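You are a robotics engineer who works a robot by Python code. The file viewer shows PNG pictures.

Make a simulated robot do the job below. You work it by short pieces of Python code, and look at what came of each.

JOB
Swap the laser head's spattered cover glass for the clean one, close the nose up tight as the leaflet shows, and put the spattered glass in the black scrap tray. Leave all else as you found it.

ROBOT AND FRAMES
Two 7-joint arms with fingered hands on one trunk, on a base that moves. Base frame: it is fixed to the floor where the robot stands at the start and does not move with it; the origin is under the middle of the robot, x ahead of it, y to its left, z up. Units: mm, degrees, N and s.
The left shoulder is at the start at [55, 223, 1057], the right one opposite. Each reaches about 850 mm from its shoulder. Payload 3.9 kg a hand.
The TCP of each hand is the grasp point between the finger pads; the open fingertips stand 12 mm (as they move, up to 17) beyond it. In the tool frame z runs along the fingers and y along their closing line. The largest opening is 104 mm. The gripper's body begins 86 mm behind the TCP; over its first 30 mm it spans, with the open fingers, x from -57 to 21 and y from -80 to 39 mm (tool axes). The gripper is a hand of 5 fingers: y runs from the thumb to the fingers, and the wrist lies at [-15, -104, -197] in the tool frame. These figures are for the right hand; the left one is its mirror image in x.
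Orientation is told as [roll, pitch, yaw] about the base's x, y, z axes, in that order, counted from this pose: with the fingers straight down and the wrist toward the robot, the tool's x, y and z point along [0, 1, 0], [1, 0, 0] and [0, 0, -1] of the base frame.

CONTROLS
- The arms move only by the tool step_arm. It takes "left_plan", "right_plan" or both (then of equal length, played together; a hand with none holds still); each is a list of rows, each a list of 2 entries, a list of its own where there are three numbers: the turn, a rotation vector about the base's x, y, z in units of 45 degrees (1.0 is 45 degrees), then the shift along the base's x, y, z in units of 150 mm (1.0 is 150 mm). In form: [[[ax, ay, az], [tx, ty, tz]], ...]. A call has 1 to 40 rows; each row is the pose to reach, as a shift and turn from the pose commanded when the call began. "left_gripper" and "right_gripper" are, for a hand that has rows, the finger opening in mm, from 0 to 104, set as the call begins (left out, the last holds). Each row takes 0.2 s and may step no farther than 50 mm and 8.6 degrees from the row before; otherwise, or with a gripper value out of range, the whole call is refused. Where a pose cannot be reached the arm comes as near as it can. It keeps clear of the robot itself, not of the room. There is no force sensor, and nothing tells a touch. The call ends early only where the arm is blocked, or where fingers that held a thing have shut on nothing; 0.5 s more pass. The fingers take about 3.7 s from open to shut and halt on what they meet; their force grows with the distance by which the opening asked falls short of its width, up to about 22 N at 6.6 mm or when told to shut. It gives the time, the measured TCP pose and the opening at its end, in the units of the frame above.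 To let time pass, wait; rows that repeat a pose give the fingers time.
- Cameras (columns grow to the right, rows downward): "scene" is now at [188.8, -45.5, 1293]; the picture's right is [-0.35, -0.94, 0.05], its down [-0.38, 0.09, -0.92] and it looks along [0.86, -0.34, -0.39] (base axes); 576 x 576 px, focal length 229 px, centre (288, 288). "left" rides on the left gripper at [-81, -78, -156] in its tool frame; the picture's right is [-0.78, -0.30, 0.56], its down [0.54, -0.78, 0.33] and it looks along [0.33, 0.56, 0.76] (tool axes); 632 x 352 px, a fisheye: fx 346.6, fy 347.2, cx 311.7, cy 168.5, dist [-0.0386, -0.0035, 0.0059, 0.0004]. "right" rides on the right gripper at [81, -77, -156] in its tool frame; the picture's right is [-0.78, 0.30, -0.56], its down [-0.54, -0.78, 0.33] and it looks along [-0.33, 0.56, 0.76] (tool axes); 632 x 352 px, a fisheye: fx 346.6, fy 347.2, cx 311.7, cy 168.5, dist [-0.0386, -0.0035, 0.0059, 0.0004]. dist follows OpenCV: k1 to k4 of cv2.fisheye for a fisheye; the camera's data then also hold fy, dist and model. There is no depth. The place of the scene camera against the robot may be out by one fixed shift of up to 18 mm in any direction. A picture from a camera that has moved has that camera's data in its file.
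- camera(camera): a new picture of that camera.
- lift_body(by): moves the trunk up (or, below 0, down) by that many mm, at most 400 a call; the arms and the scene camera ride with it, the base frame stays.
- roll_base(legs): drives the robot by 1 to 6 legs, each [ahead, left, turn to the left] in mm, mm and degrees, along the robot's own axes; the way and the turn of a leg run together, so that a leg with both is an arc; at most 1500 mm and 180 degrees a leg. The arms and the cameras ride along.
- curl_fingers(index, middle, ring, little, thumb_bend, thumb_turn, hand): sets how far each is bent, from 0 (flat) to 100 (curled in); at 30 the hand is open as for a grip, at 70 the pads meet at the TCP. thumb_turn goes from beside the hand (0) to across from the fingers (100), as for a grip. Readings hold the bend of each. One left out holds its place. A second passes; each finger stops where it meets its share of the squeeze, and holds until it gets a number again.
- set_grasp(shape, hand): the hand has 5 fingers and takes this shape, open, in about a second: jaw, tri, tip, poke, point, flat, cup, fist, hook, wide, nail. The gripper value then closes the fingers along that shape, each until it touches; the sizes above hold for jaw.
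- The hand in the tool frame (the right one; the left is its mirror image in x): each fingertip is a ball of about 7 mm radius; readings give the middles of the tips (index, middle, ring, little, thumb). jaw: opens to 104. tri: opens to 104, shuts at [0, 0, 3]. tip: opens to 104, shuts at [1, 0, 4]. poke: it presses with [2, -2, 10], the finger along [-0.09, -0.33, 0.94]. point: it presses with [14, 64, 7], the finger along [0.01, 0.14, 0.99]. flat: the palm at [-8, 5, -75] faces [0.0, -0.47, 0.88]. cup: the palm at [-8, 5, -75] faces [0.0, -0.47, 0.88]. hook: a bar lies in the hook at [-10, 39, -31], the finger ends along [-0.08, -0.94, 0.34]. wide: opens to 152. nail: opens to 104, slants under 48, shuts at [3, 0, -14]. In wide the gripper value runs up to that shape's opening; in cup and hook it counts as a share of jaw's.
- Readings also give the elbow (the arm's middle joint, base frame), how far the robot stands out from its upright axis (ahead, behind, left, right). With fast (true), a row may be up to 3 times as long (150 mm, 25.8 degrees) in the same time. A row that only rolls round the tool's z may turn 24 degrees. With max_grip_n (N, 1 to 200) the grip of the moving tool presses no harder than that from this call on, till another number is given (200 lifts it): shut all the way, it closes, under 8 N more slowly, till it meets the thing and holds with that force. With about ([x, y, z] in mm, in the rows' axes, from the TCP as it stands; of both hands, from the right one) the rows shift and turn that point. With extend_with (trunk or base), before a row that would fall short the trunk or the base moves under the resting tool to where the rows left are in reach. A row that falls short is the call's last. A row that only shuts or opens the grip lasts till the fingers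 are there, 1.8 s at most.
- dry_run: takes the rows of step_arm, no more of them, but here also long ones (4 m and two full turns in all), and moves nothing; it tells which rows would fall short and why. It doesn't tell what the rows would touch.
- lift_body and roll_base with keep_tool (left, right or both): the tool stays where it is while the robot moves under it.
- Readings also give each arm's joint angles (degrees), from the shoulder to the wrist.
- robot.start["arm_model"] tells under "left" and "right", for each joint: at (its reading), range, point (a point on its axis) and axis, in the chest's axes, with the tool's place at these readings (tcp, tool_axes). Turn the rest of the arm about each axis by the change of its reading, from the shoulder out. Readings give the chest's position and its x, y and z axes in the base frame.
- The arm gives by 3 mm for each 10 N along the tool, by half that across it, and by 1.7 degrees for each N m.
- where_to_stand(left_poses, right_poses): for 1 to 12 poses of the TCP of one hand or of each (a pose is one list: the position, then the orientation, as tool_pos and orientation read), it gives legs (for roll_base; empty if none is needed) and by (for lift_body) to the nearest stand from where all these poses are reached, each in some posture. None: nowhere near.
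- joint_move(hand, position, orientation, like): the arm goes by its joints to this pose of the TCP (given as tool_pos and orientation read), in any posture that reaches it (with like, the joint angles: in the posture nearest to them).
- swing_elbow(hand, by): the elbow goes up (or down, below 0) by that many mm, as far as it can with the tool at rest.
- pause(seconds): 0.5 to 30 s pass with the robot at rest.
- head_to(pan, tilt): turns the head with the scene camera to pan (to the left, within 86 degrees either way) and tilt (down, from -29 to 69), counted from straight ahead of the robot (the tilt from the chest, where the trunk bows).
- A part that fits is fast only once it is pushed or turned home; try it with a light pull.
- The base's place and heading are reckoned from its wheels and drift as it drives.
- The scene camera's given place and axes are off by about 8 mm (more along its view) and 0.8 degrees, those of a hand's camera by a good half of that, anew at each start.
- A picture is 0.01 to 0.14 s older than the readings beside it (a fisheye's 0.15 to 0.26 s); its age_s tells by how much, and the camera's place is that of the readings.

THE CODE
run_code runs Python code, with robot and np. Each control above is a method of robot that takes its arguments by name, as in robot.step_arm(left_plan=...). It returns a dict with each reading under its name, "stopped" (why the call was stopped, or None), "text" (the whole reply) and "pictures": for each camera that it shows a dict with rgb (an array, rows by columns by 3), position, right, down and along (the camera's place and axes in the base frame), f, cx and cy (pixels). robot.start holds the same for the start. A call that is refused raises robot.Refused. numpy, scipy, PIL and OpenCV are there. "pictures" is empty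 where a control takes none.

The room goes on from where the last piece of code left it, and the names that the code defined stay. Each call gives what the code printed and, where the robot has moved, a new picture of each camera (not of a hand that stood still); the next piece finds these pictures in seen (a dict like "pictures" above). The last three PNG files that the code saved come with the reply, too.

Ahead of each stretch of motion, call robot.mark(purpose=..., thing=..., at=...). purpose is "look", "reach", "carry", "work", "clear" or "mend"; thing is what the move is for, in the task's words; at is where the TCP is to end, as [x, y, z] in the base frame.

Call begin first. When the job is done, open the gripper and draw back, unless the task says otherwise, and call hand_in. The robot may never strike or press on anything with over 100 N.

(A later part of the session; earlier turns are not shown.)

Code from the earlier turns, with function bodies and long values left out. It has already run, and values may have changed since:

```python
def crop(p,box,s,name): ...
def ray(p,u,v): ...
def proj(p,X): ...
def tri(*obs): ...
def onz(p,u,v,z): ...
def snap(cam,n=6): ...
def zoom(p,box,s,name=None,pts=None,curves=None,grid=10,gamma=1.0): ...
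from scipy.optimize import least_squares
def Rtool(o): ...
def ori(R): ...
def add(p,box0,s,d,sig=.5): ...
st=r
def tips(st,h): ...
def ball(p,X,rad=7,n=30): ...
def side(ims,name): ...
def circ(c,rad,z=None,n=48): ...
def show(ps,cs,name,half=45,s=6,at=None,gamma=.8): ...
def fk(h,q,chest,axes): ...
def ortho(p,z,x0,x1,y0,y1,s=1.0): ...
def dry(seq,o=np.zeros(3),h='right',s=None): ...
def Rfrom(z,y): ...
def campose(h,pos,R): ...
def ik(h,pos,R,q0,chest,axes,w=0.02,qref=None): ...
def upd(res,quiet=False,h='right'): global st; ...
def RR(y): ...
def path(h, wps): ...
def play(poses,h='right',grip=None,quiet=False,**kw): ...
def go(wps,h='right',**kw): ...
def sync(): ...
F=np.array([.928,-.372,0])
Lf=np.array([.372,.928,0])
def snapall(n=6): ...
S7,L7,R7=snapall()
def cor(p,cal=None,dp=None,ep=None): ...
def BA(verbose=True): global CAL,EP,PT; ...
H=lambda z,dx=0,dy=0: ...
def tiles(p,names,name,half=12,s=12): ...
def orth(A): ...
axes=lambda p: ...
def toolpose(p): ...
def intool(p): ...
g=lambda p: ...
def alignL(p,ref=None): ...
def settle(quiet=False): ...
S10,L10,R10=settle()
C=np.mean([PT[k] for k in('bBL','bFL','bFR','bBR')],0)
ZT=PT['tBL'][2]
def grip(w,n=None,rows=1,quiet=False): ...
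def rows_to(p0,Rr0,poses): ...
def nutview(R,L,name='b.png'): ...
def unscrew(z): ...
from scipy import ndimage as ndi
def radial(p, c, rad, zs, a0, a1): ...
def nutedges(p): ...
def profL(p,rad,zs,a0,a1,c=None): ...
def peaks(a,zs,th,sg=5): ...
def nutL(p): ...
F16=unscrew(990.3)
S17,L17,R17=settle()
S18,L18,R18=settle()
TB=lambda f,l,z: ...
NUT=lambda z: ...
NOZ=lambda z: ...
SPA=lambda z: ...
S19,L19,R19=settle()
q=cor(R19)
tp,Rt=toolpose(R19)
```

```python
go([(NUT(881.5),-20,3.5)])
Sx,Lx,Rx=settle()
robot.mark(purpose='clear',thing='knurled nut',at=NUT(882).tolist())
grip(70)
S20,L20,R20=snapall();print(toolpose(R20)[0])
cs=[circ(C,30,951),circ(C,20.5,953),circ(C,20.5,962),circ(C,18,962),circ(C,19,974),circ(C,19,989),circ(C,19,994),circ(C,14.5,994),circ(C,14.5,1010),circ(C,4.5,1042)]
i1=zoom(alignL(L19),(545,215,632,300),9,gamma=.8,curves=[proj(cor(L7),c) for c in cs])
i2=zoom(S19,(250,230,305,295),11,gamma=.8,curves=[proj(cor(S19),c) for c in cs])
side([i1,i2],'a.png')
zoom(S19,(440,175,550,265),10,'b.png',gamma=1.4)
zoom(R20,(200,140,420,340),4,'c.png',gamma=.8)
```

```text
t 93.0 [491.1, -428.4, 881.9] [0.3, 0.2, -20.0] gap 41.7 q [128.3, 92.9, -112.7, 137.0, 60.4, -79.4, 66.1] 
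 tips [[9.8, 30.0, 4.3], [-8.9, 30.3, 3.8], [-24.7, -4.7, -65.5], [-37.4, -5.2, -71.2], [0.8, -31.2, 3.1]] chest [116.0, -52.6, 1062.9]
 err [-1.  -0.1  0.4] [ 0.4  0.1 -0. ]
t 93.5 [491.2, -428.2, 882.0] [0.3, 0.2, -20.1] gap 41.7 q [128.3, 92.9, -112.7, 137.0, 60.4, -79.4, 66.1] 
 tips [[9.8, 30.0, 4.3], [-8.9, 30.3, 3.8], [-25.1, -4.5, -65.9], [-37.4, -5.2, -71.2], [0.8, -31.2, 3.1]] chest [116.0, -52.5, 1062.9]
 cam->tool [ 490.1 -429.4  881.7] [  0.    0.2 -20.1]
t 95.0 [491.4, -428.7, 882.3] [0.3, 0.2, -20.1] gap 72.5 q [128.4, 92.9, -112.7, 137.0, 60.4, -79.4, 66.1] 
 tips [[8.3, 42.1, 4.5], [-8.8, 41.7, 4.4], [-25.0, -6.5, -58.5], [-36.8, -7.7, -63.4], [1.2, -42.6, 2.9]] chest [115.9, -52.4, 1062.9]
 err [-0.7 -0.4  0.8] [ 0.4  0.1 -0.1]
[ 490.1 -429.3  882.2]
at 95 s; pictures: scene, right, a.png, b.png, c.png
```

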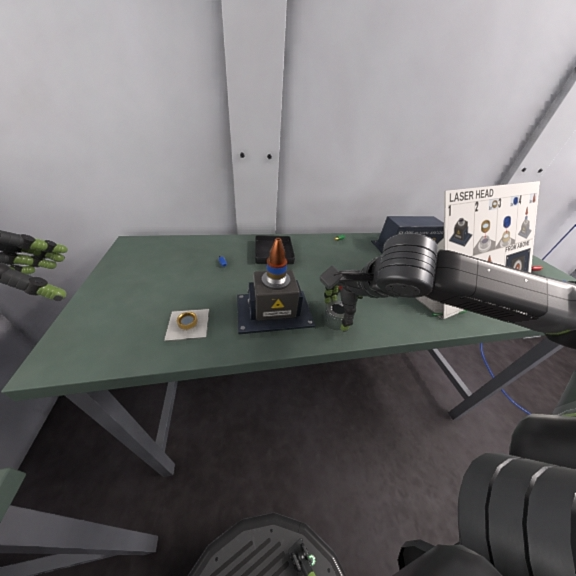

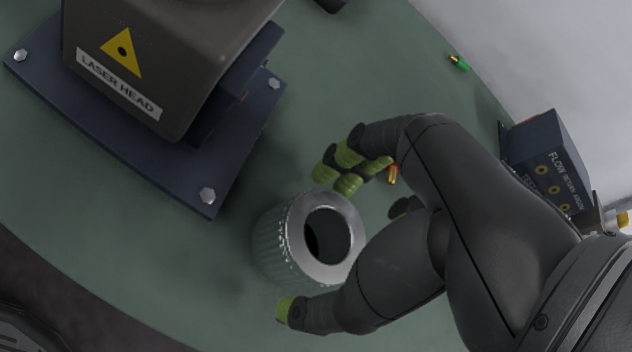

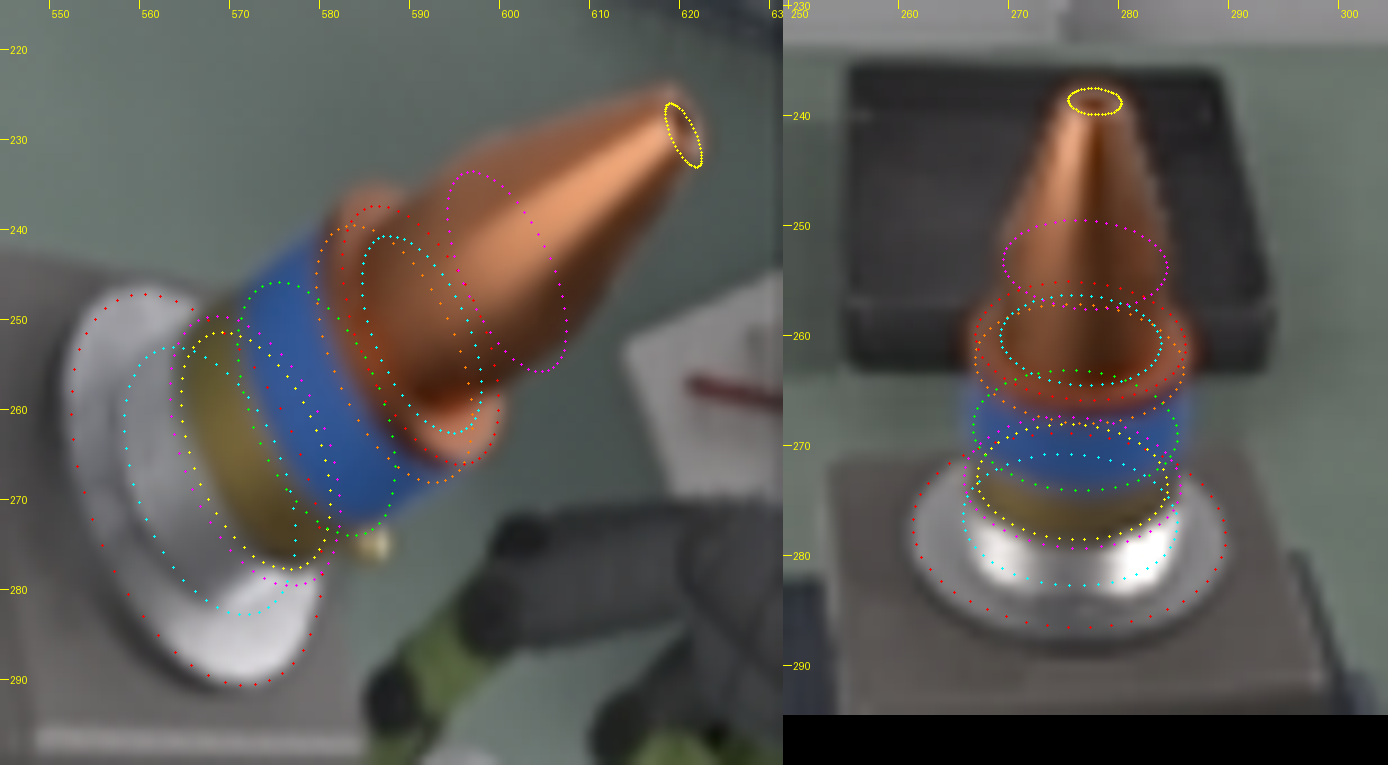

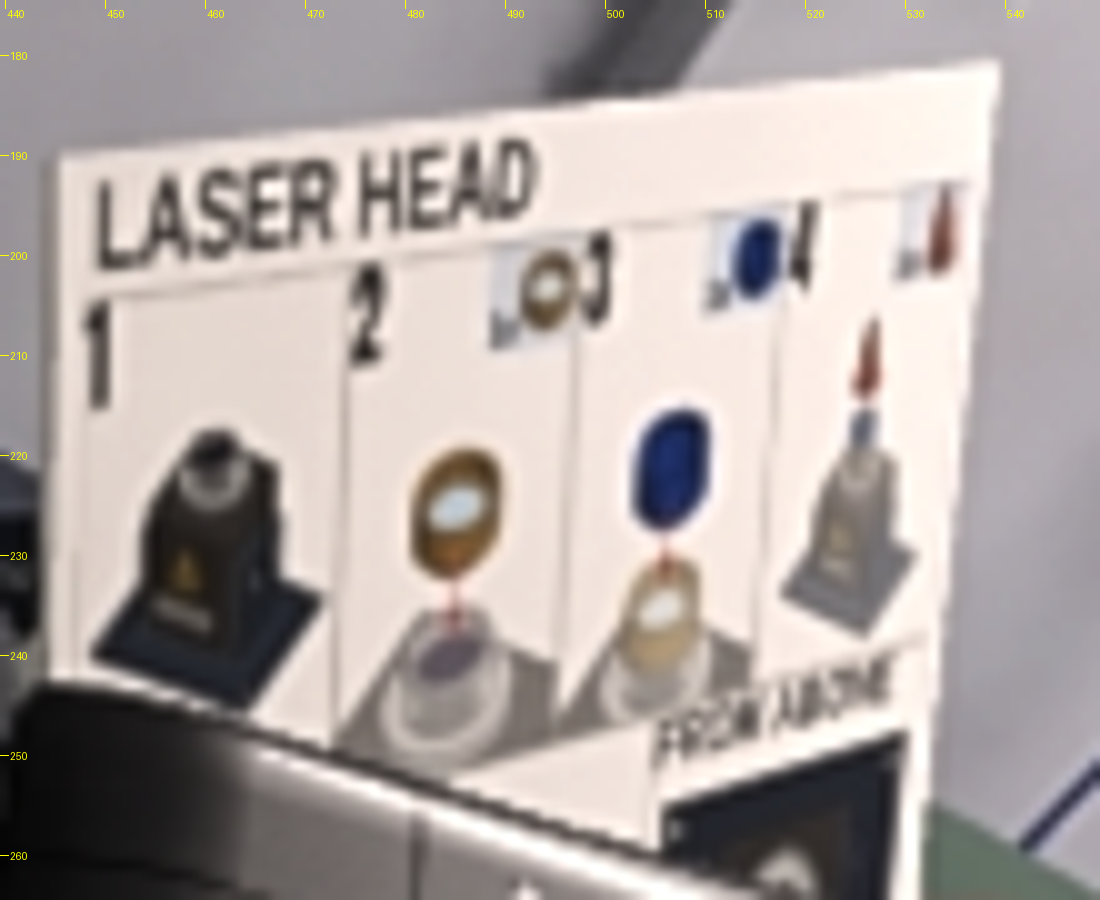

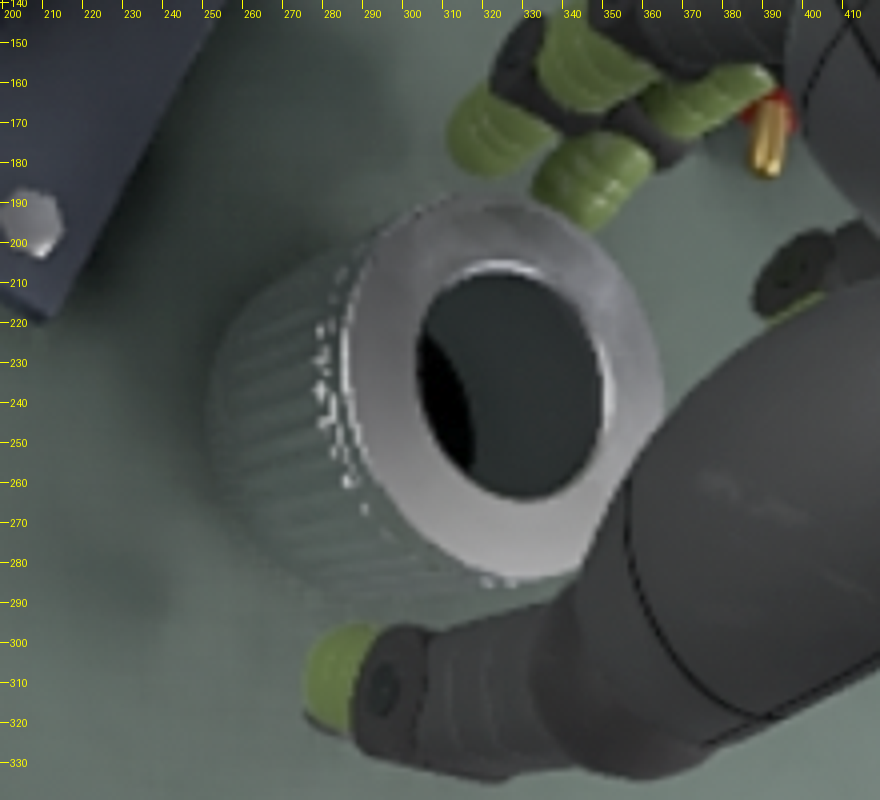

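```python
robot.mark(purpose='reach',thing='copper nozzle',at=H(1007.5).tolist())
go([(NUT(925),-20,20),(NUT(1030),-12,35),(TB(-30,-90,1072),-6,35),(TB(-5,-15,1075),0,35),(H(1060),0,20),(H(1007.5),0,14)],grip=64,quiet=True)
S21,L21,R21=settle()
def fitcirc(q,c,rad,z,a0=0,a1=360,free='xy',w=3,sign=None,n=60,tilt=None,ret=False):
    # fit a level circle to colour edges; q is a corrected camera (world or tool frame)
    im=ndi.gaussian_filter(np.asarray(q['rgb']).astype(float),(.5,.5,0));t=np.radians(np.linspace(a0,a1,n)) if np.isscalar(a0) else np.radians(np.concatenate([np.arange(a,b,4) for a,b in a0]))
    P0=dict(x=c[0],y=c[1],r=rad,z=z)
    def pts(P_,dr=0): return proj(q,np.stack([P_['x']+(P_['r']+dr)*np.cos(t),P_['y']+(P_['r']+dr)*np.sin(t),np.full(len(t),P_['z'])],1))
    for it,ww in enumerate((w,max(2,w*.6),1.5)):
        uv=pts(P0);tg=proj(q,np.stack([P0['x']+P0['r']*np.cos(t+.01),P0['y']+P0['r']*np.sin(t+.01),np.full(len(t),P0['z'])],1))-uv
        nn=np.stack([tg[:,1],-tg[:,0]],1);nn/=np.linalg.norm(nn,axis=1)[:,None];nn*=np.sign(((pts(P0,.1)-uv)*nn).sum(1))[:,None]
        s=np.arange(-ww-.5,ww+.55,.1);S_=uv[:,None]+s[None,:,None]*nn[:,None]
        pr=np.stack([ndi.map_coordinates(im[...,k],[S_[...,1],S_[...,0]],order=3) for k in range(3)],-1)
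        gr=np.gradient(pr,axis=1);m=np.linalg.norm(gr,axis=2) if sign is None else gr@np.array(sign,float)
        m=m[:,5:-5];i=m.argmax(1);ok=(i>0)&(i<m.shape[1]-1)&(m.max(1)>.15);E=uv+s[5:-5][i][:,None]*nn
        f=lambda x:((pts({**P0,**dict(zip(free,x))})-E)*nn).sum(1)[ok]
        r_=least_squares(f,[P0[k] for k in free],loss='cauchy',f_scale=.4);P0.update(dict(zip(free,r_.x)))
    out={k:round(float(v),2) for k,v in P0.items()};out['med']=round(float(np.median(np.abs(r_.fun))),2);out['n']=int(ok.sum())
    return (out,E[ok]) if ret else out
def cc(d): return circ((d['x'],d['y']),d['r'],d['z'])
for p in(R19,Rx,R20): print('nut hole',fitcirc(intool(p),(0,0),15.5,-11,-130,40,'xy'),fitcirc(intool(p),(0,0),15.5,-11,-130,40,'yz'))
q=cor(R21)
cs=[circ(C,30,951),circ(C,20.5,962),circ(C,20,974),circ(C,20,989),circ(C,20,994),circ(C,15,994),circ(C,15,1009),circ(C,4.5,1042)]
side([zoom(q,(215,150,395,330),5,gamma=.8,curves=[proj(q,c) for c in cs]),zoom(alignL(L21),(545,205,632,300),6,gamma=.8)],'a.png')
```

```text
t 99.4 [585.1, -317.8, 1007.7] [0.0, 0.3, -0.3] gap 65.0 q [136.5, 63.5, -105.4, 117.2, 83.3, -76.7, 54.6] 
 tips [[8.1, 38.3, 4.6], [-9.1, 38.8, 3.8], [-25.2, -7.0, -54.7], [-35.5, -8.2, -60.9], [0.7, -40.0, 2.6]] chest [116.3, -51.5, 1062.2]
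 cam->tool [ 585.9 -317.8 1007.7] [ 0.   0.2 -0.3]
nut hole {'x': 0.32, 'y': -0.72, 'r': 15.5, 'z': -11.0, 'med': 0.27, 'n': 59} {'x': 0.0, 'y': -0.47, 'r': 15.5, 'z': -10.44, 'med': 0.31, 'n': 59}
nut hole {'x': -0.09, 'y': -0.4, 'r': 15.5, 'z': -11.0, 'med': 0.37, 'n': 60} {'x': 0.0, 'y': -0.55, 'r': 15.5, 'z': -11.31, 'med': 0.31, 'n': 60}
nut hole {'x': 1.0, 'y': -1.73, 'r': 15.5, 'z': -11.0, 'med': 0.3, 'n': 60} {'x': 0.0, 'y': -0.7, 'r': 15.5, 'z': -8.93, 'med': 0.3, 'n': 56}
at 99 s; pictures: scene, right, a.png
```

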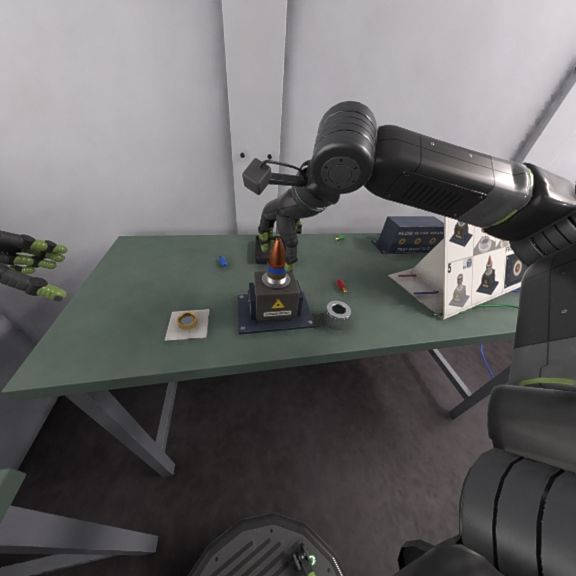

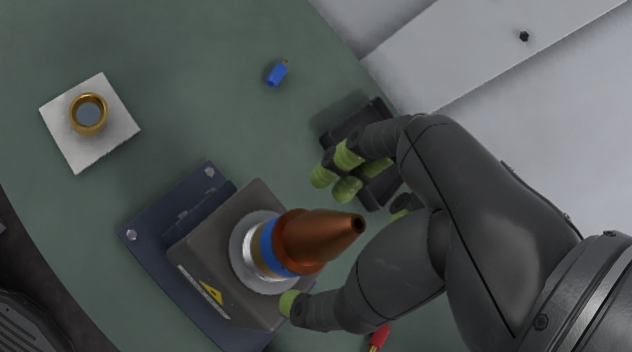

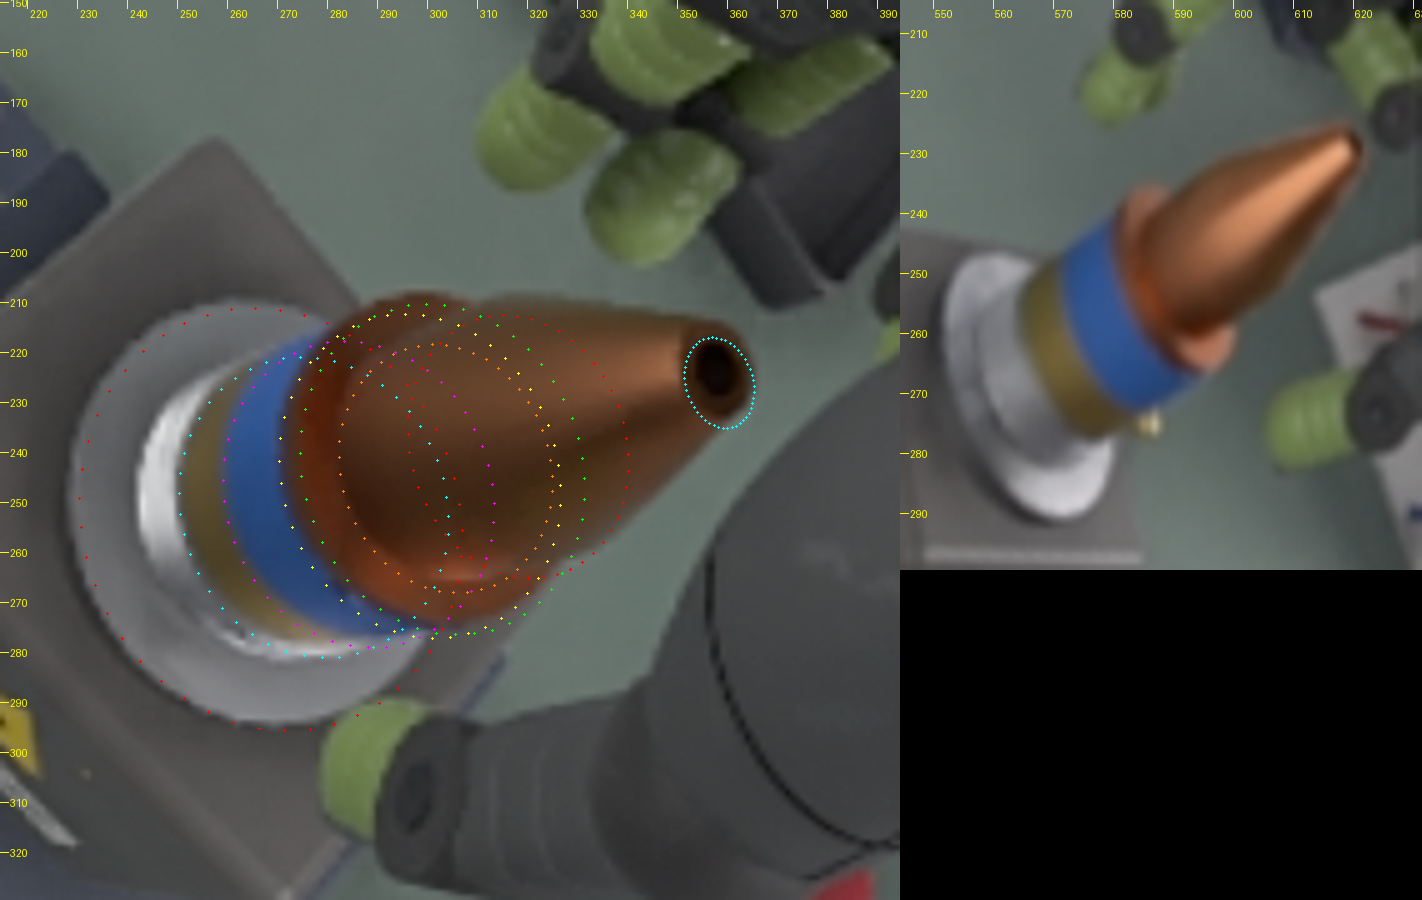

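```python
q=intool(R21);print('tip',onz(q,357.5,223.5,-34.3),'flange',fitcirc(q,(0,0),30.5,56.7,-130,50,'xyr'),'nozzle flange',fitcirc(q,(0,0),20,13.7,[(20,60),(-140,-100)],None,'yr'))
grip(0,n=12,rows=3)
S22,L22,R22=settle()
def view(R,L,name='a.png',curves=None): side([zoom(R,(205,150,385,330),5,gamma=.8,curves=curves),zoom(alignL(L),(545,185,632,300),6,gamma=.8)],name)
view(R22,L22)
```

```text
tip [  1.   -0.3 -34.3] flange {'x': 1.77, 'y': -0.73, 'r': 29.9, 'z': 56.7, 'med': 0.15, 'n': 60} nozzle flange {'x': 0.0, 'y': 1.05, 'r': 20.06, 'z': 13.7, 'med': 0.35, 'n': 19}
t 102.0 [585.2, -317.8, 1007.7] [0.0, 0.2, -0.3] gap 23.5 q [136.5, 63.5, -105.4, 117.2, 83.2, -76.7, 54.6] 
 tips [[9.2, 18.2, 3.4], [-8.6, 17.3, 3.5], [-24.5, -6.7, -61.6], [-35.6, -7.1, -68.4], [-0.4, -20.2, 3.1]] chest [116.3, -51.5, 1062.2]
 err [0.4 0.1 0.2] [ 0.   0.2 -0.3]
t 102.5 [585.1, -317.8, 1007.7] [0.0, 0.2, -0.3] gap 23.2 q [136.5, 63.5, -105.4, 117.2, 83.2, -76.7, 54.6] 
 tips [[9.2, 18.2, 3.4], [-9.5, 15.6, 2.6], [-23.8, -5.7, -65.1], [-37.3, -6.1, -69.9], [-0.4, -20.2, 3.1]] chest [116.3, -51.5, 1062.2]
 cam->tool [ 585.9 -317.8 1007.6] [ 0.   0.2 -0.3]
at 103 s; pictures: scene, right, a.png
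```

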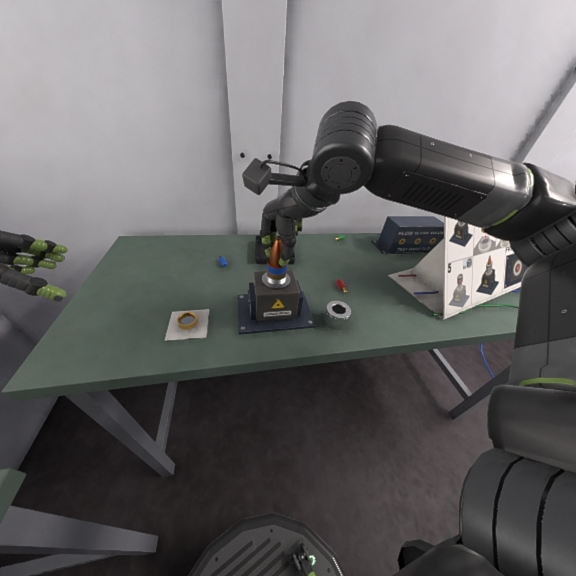

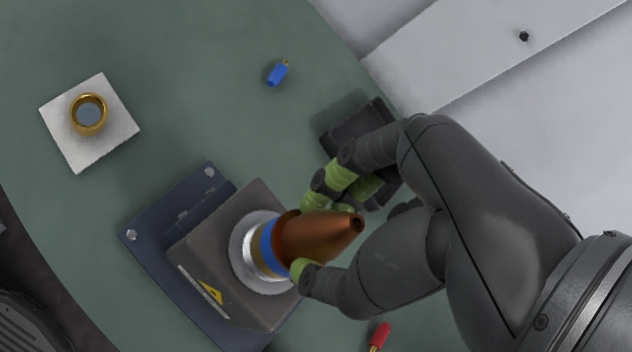

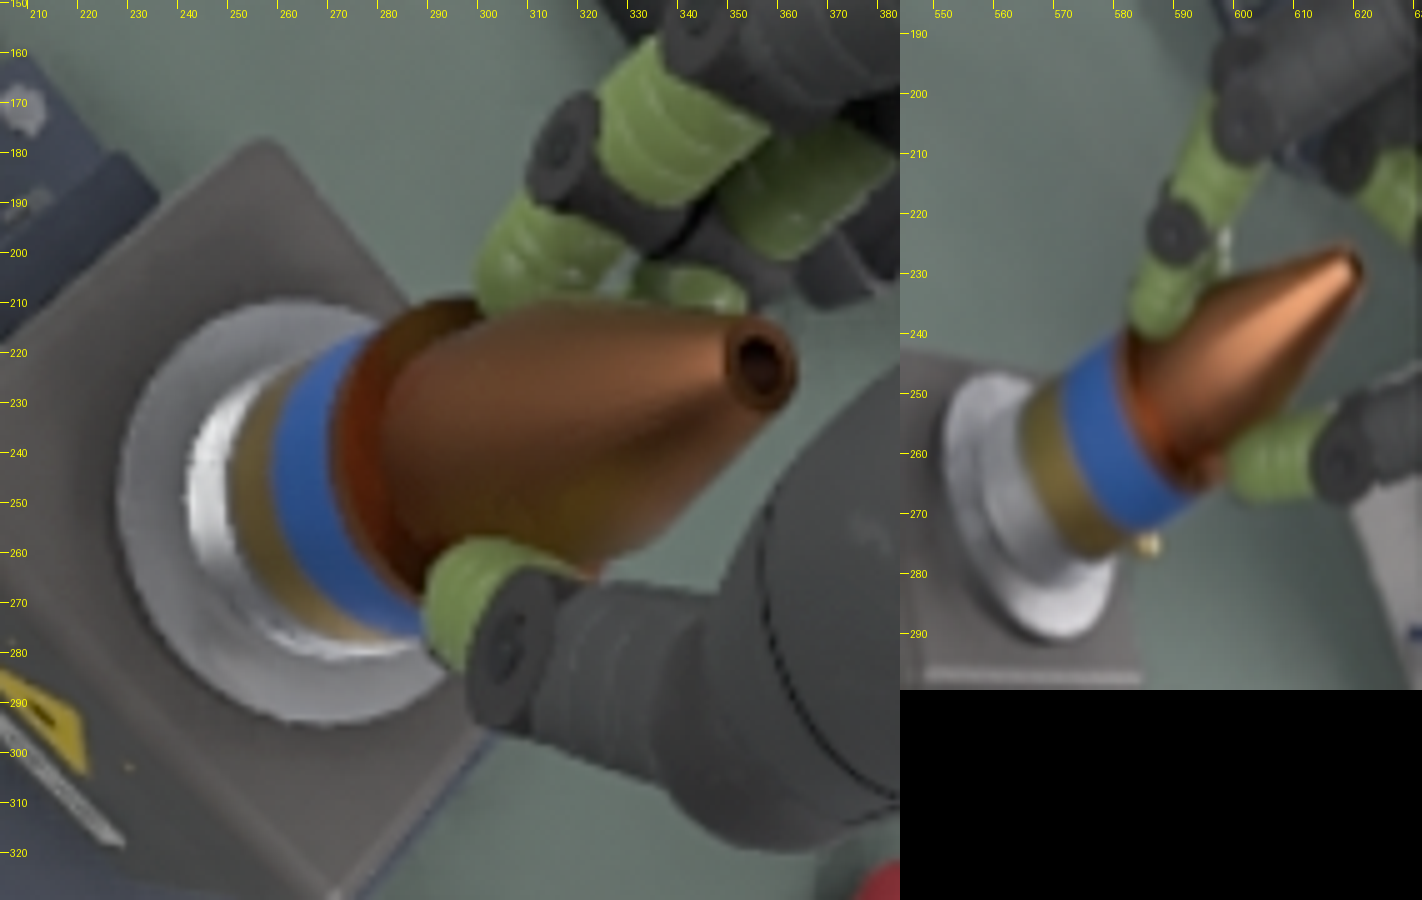

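```python
robot.mark(purpose='carry',thing='copper nozzle',at=H(1042).tolist())
go([(H(1018),0,2.7),(H(1042),0,8)],quiet=True)
S23,L23,R23=settle()
view(R23,L23)
zoom(S23,(245,205,315,295),10,'b.png',gamma=.8)
```

```text
t 105.0 [584.9, -317.2, 1042.8] [0.0, 0.2, -0.3] gap 23.1 q [140.6, 61.5, -104.6, 113.7, 87.7, -79.5, 52.2] 
 tips [[9.2, 18.2, 3.4], [-9.5, 15.6, 2.6], [-24.6, -4.5, -66.0], [-36.9, -4.9, -70.3], [-0.4, -20.2, 3.1]] chest [116.4, -51.5, 1062.2]
 cam->tool [ 585.8 -319.5 1042.4] [-0.1  0.2 -0.4]
at 105 s; pictures: scene, right, a.png, b.png
```

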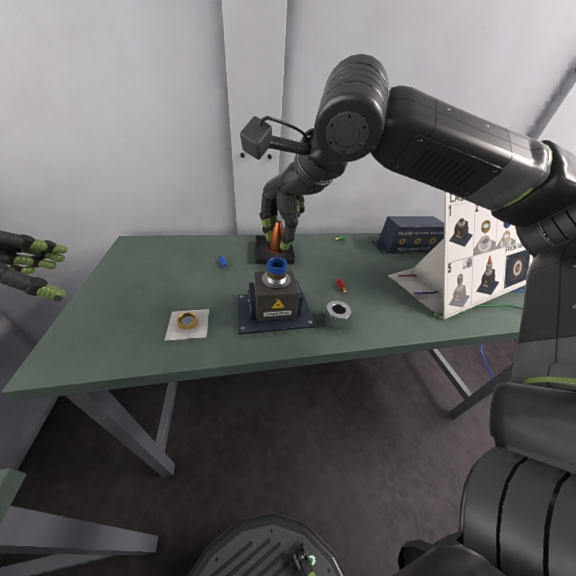

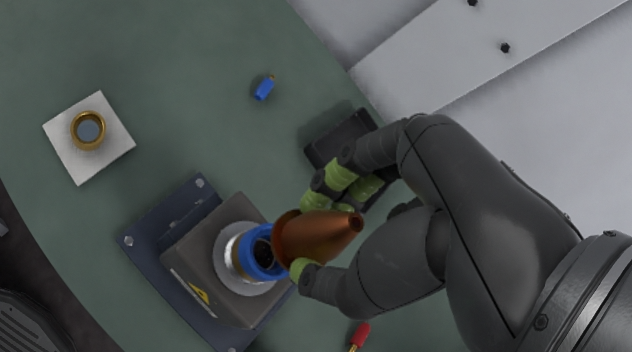

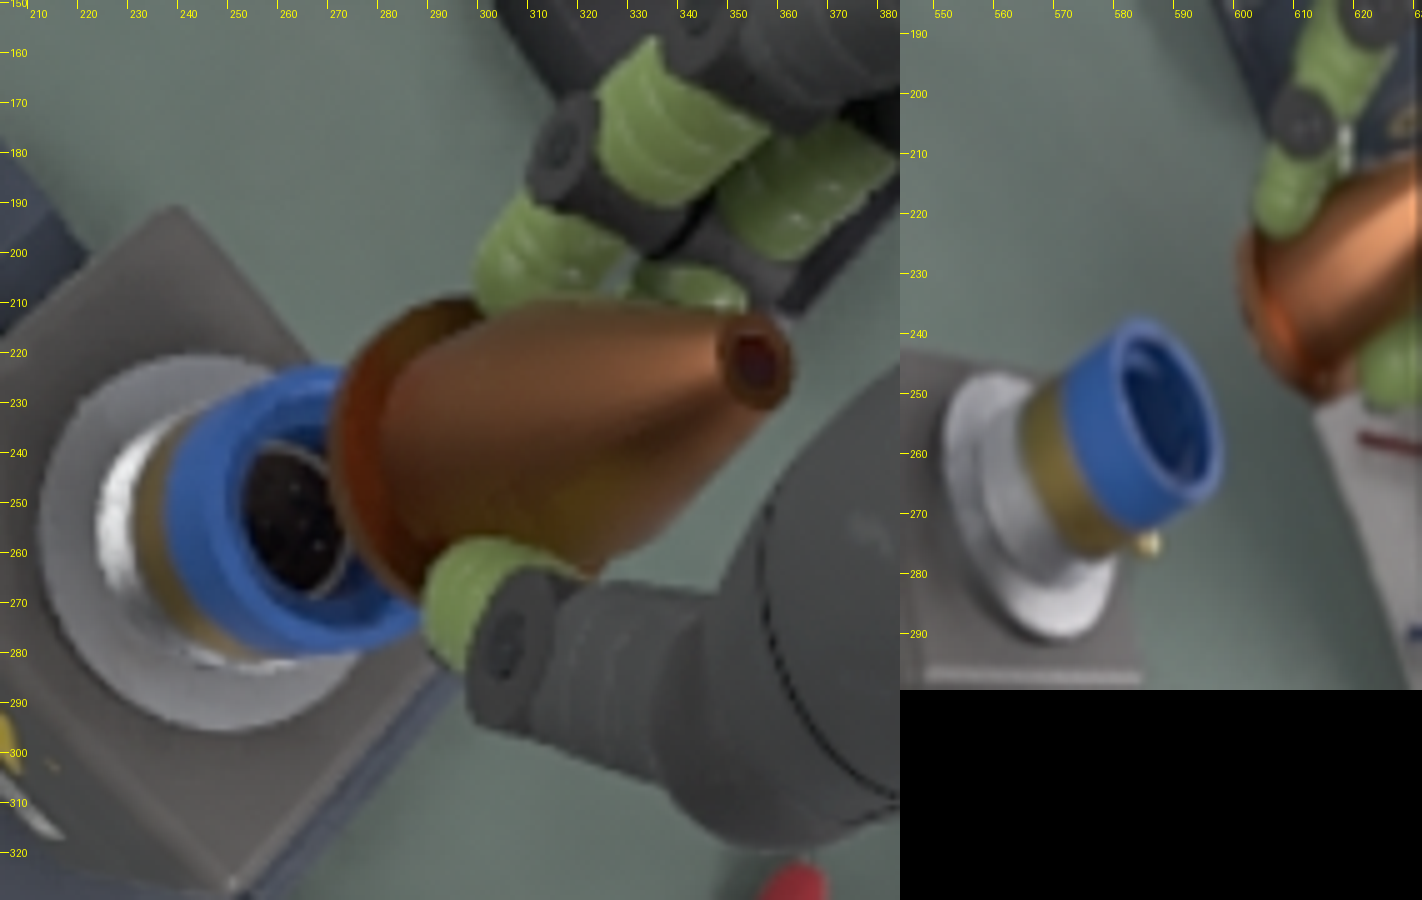

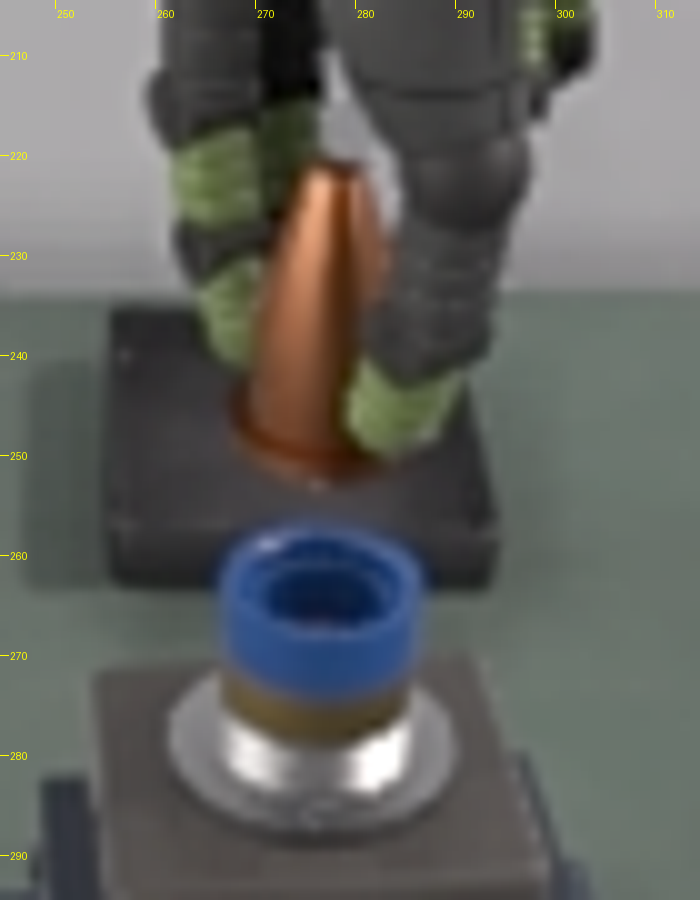

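```python
q=intool(R23)
fl_=fitcirc(q,(1,0),30,91.5,-140,60,'xyr');print('flange',fl_)
so=fitcirc(q,(1,0),20,53.5,[(40,80),(-160,-120)],None,'yr');print('spacer top',so)
c_=(fl_['x']-.5,fl_['y']+.3)
side([zoom(q,(220,210,300,295),9,gamma=.6),zoom(q,(220,210,300,295),9,gamma=.6,curves=[proj(q,circ(c_,20,53.5)),proj(q,circ(c_,16,54.5)),proj(q,circ(c_,12.5,59))])],'a.png')
G=np.mean([PT[k] for k in('tBL','tFL','tFR','tBR')],0);print(G)
cs=[circ(G,19,ZT+18),circ(G,19,ZT+4),circ(G,16,ZT+18),circ(G,13,ZT+9)]
ims=[]
for p in(R21,R10,L7):
    q=cor(p);u,v=proj(q,G+[0,0,10])[0].astype(int);ims.append(zoom(q,(u-28,v-28,u+28,v+28),9,curves=[proj(q,c) for c in cs],gamma=.8))
side(ims,'b.png')
cs=[circ(C,20,989),circ(C,16,988),circ(C,12.5,983.5)]
side([zoom(alignL(L23),(560,228,605,282),14,gamma=.6,curves=[proj(cor(L7),c) for c in cs]),zoom(S23,(258,235,294,289),14,gamma=.6,curves=[proj(cor(S23),c) for c in cs])],'c.png')
```

```text
flange {'x': 1.59, 'y': -0.65, 'r': 29.98, 'z': 91.5, 'med': 0.1, 'n': 60}
spacer top {'x': 1.0, 'y': -0.4, 'r': 20.12, 'z': 53.5, 'med': 0.09, 'n': 17}
[ 636.1 -134.   853.7]
at 105 s; pictures: a.png, b.png, c.png
```

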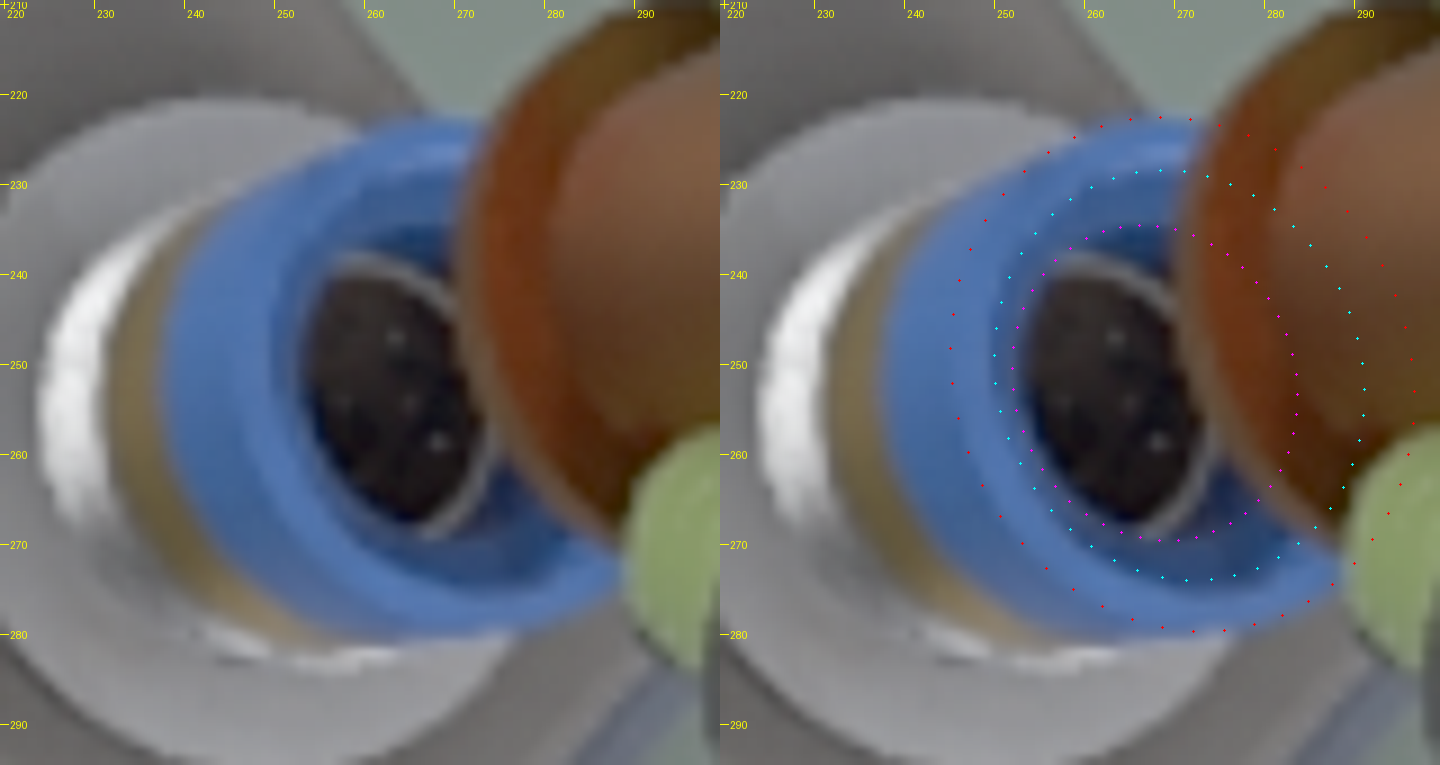

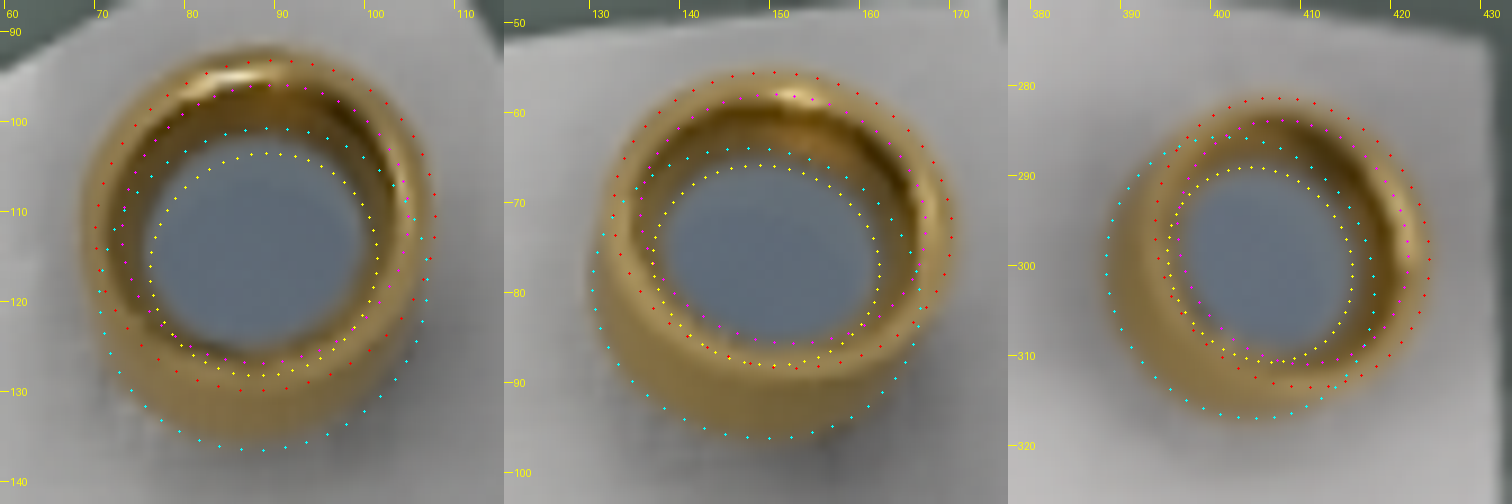

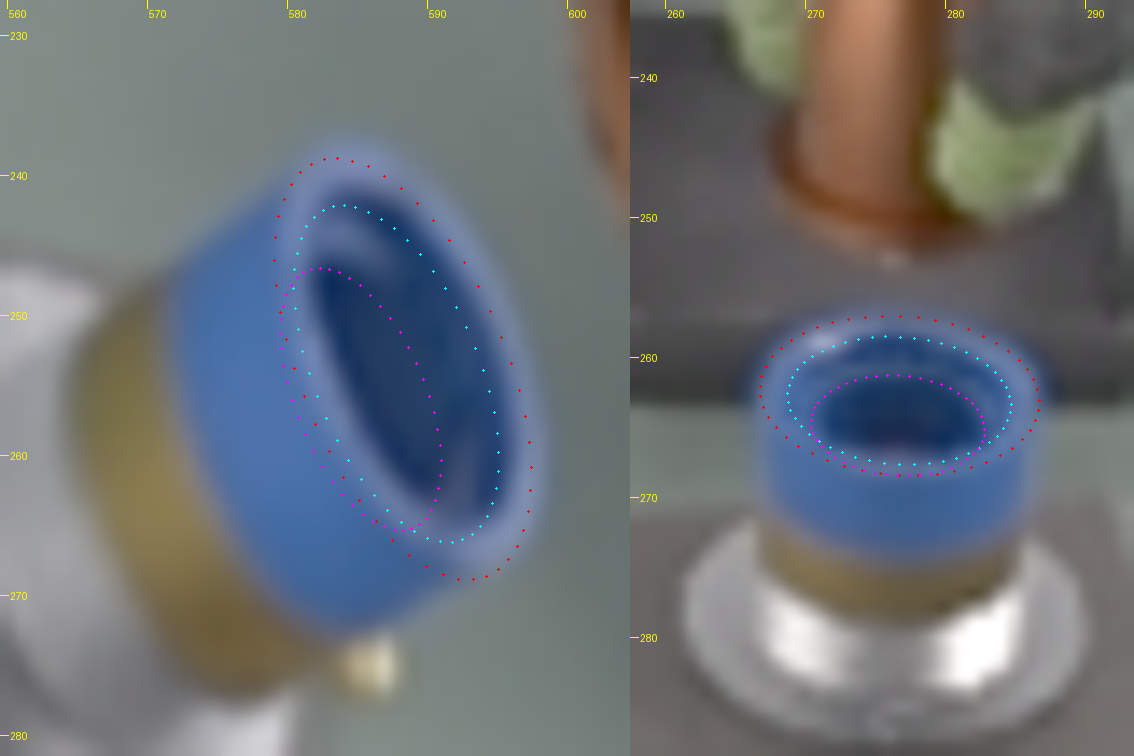

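```python
robot.mark(purpose='carry',thing='copper nozzle',at=NOZ(873.5).tolist())
go([(TB(-15,-70,1042),-4,25),(TB(-38,-180,1000),-12,30),(NOZ(940),-15,25),(NOZ(888),-15,15),(NOZ(873.5),-15,3)],quiet=True)
S24,L24,R24=settle();print(st['right_elbow'])
def tipuv(p,guess=(356,222),w=9):
    a=np.asarray(p['rgb']).astype(float)[guess[1]-w:guess[1]+w+1,guess[0]-w:guess[0]+w+1,0]
    a=ndi.gaussian_filter(a,1.8);i,j=np.unravel_index(a.argmin(),a.shape);return guess[0]-w+j,guess[1]-w+i
side([zoom(R23,(255,180,385,300),5,gamma=.8),zoom(R24,(255,180,385,300),5,gamma=.8)],'a.png')
zoom(S24,(310,260,410,350),8,'b.png',gamma=.8)
```

```text
t 109.5 [466.7, -494.2, 874.8] [-0.2, 0.2, -15.0] gap 22.6 q [136.9, 108.4, -115.9, 132.3, 64.5, -76.9, 40.6] 
 tips [[7.8, 18.8, 3.3], [-8.5, 16.0, 4.1], [-25.1, -3.8, -65.4], [-36.9, -4.9, -70.3], [-0.4, -20.2, 3.1]] chest [117.7, -52.1, 1061.3]
 cam->tool [ 465.6 -495.3  874.8] [ -0.3   0.2 -15.1]
[93.1, -591.9, 996.2]
at 110 s; pictures: scene, right, a.png, b.png
```

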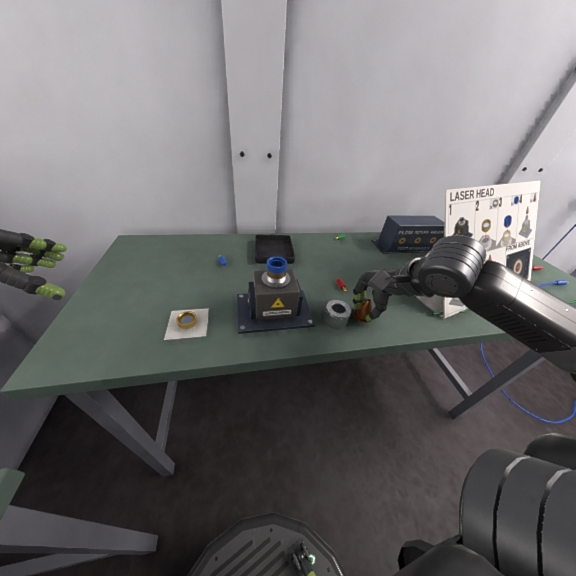

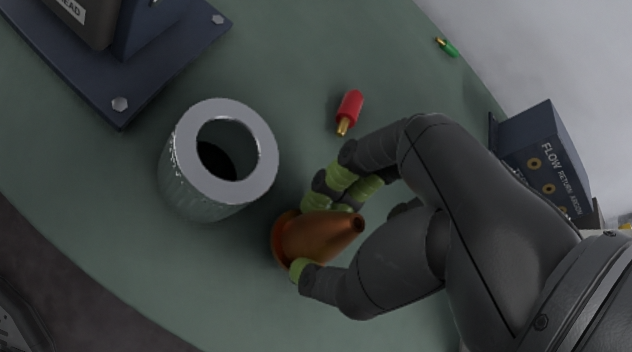

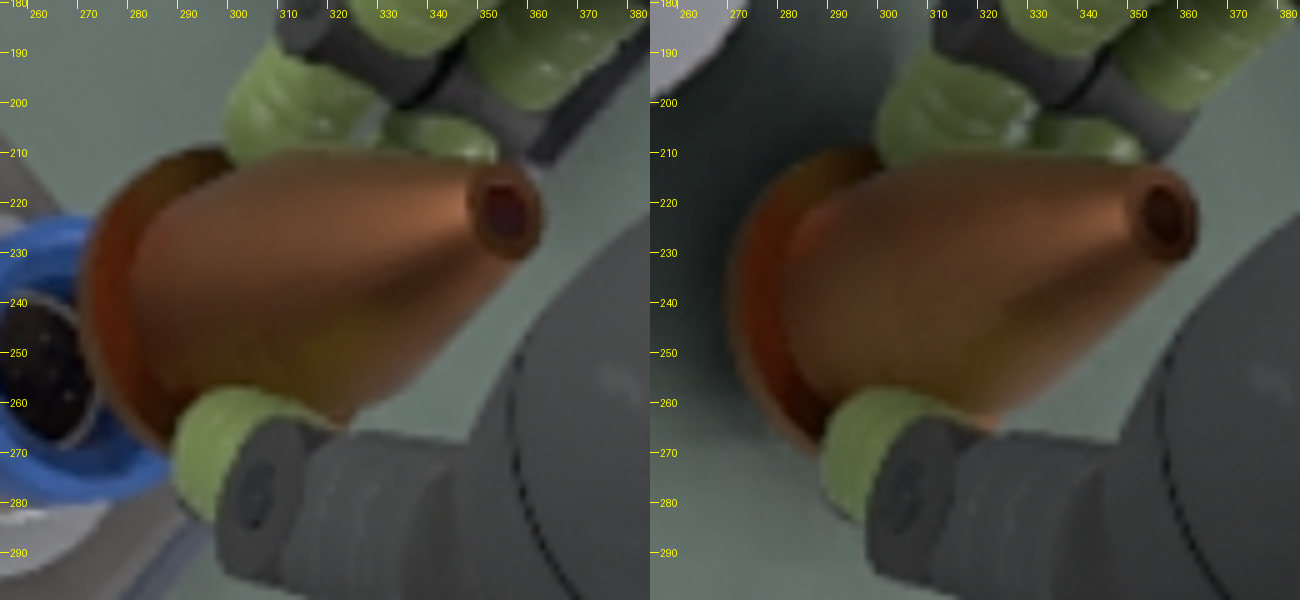

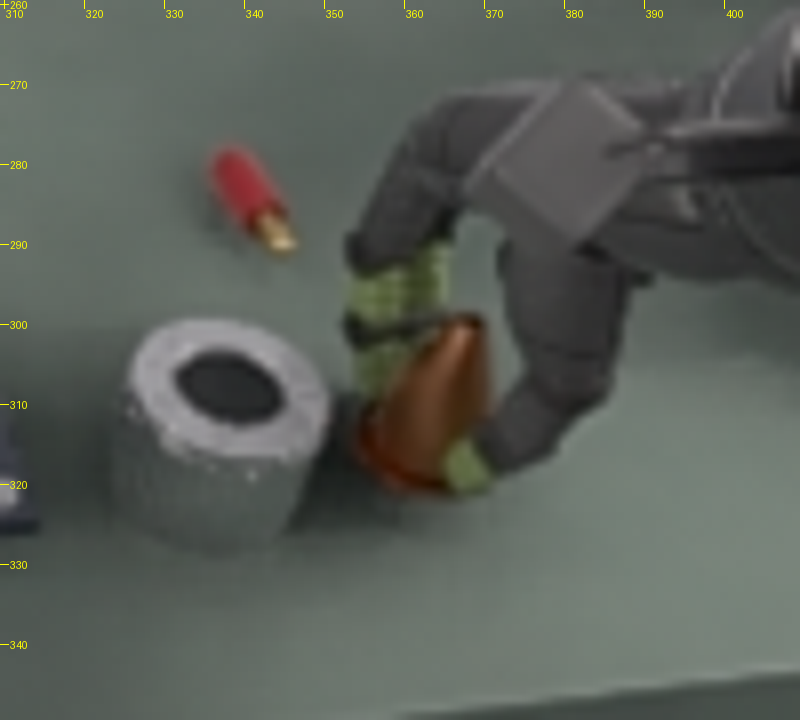

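```python
robot.mark(purpose='clear',thing='copper nozzle',at=NOZ(940).tolist())
grip(60)
S25,L25,R25=snapall()
robot.mark(purpose='reach',thing='blue spacer',at=H(986.5).tolist())
go([(NOZ(935),-15,16),(TB(-36,-170,1005),-10,35),(TB(-12,-55,1030),-3,35),(H(1020),0,25),(H(986.5),0,12)],quiet=True)
S26,L26,R26=settle()
side([zoom(R24,(255,180,385,300),5,gamma=.8),zoom(R25,(255,180,385,300),5,gamma=.8)],'b.png')
q=intool(R26)
fl_=fitcirc(q,(1,0),30,35.5,-110,50,'xy');print('flange',fl_)
so=fitcirc(q,(.5,0),20.1,-3,50,220,'xy');print('spacer top',so)
view(R26,L26,curves=[proj(q,cc(fl_)),proj(q,cc(so))])
```

```text
t 111.3 [466.0, -493.1, 875.4] [-0.2, 0.1, -15.0] gap 59.9 q [136.8, 108.4, -115.9, 132.5, 64.4, -76.9, 40.8] 
 tips [[9.9, 37.3, 3.9], [-9.7, 37.2, 3.5], [-25.1, -7.2, -55.8], [-35.8, -7.7, -62.3], [0.4, -38.3, 3.1]] chest [117.6, -52.0, 1061.3]
 err [-0.   0.1  1.9] [-0.2  0.1  0. ]
t 115.8 [583.8, -318.3, 988.6] [0.0, 0.1, -0.1] gap 60.2 q [136.0, 64.5, -107.8, 119.1, 81.1, -74.3, 55.6] 
 tips [[9.9, 37.3, 3.9], [-9.7, 37.2, 3.5], [-25.9, -6.6, -55.3], [-35.8, -7.7, -62.3], [0.4, -38.3, 3.1]] chest [116.1, -51.1, 1061.6]
 cam->tool [ 584.2 -320.3  987.9] [ 0.1  0.1 -0.1]
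flange {'x': 2.74, 'y': -0.8, 'r': 30.0, 'z': 35.5, 'med': 0.15, 'n': 60}
spacer top {'x': 2.69, 'y': -0.81, 'r': 20.1, 'z': -3.0, 'med': 0.1, 'n': 60}
at 116 s; pictures: scene, right, b.png, a.png
```

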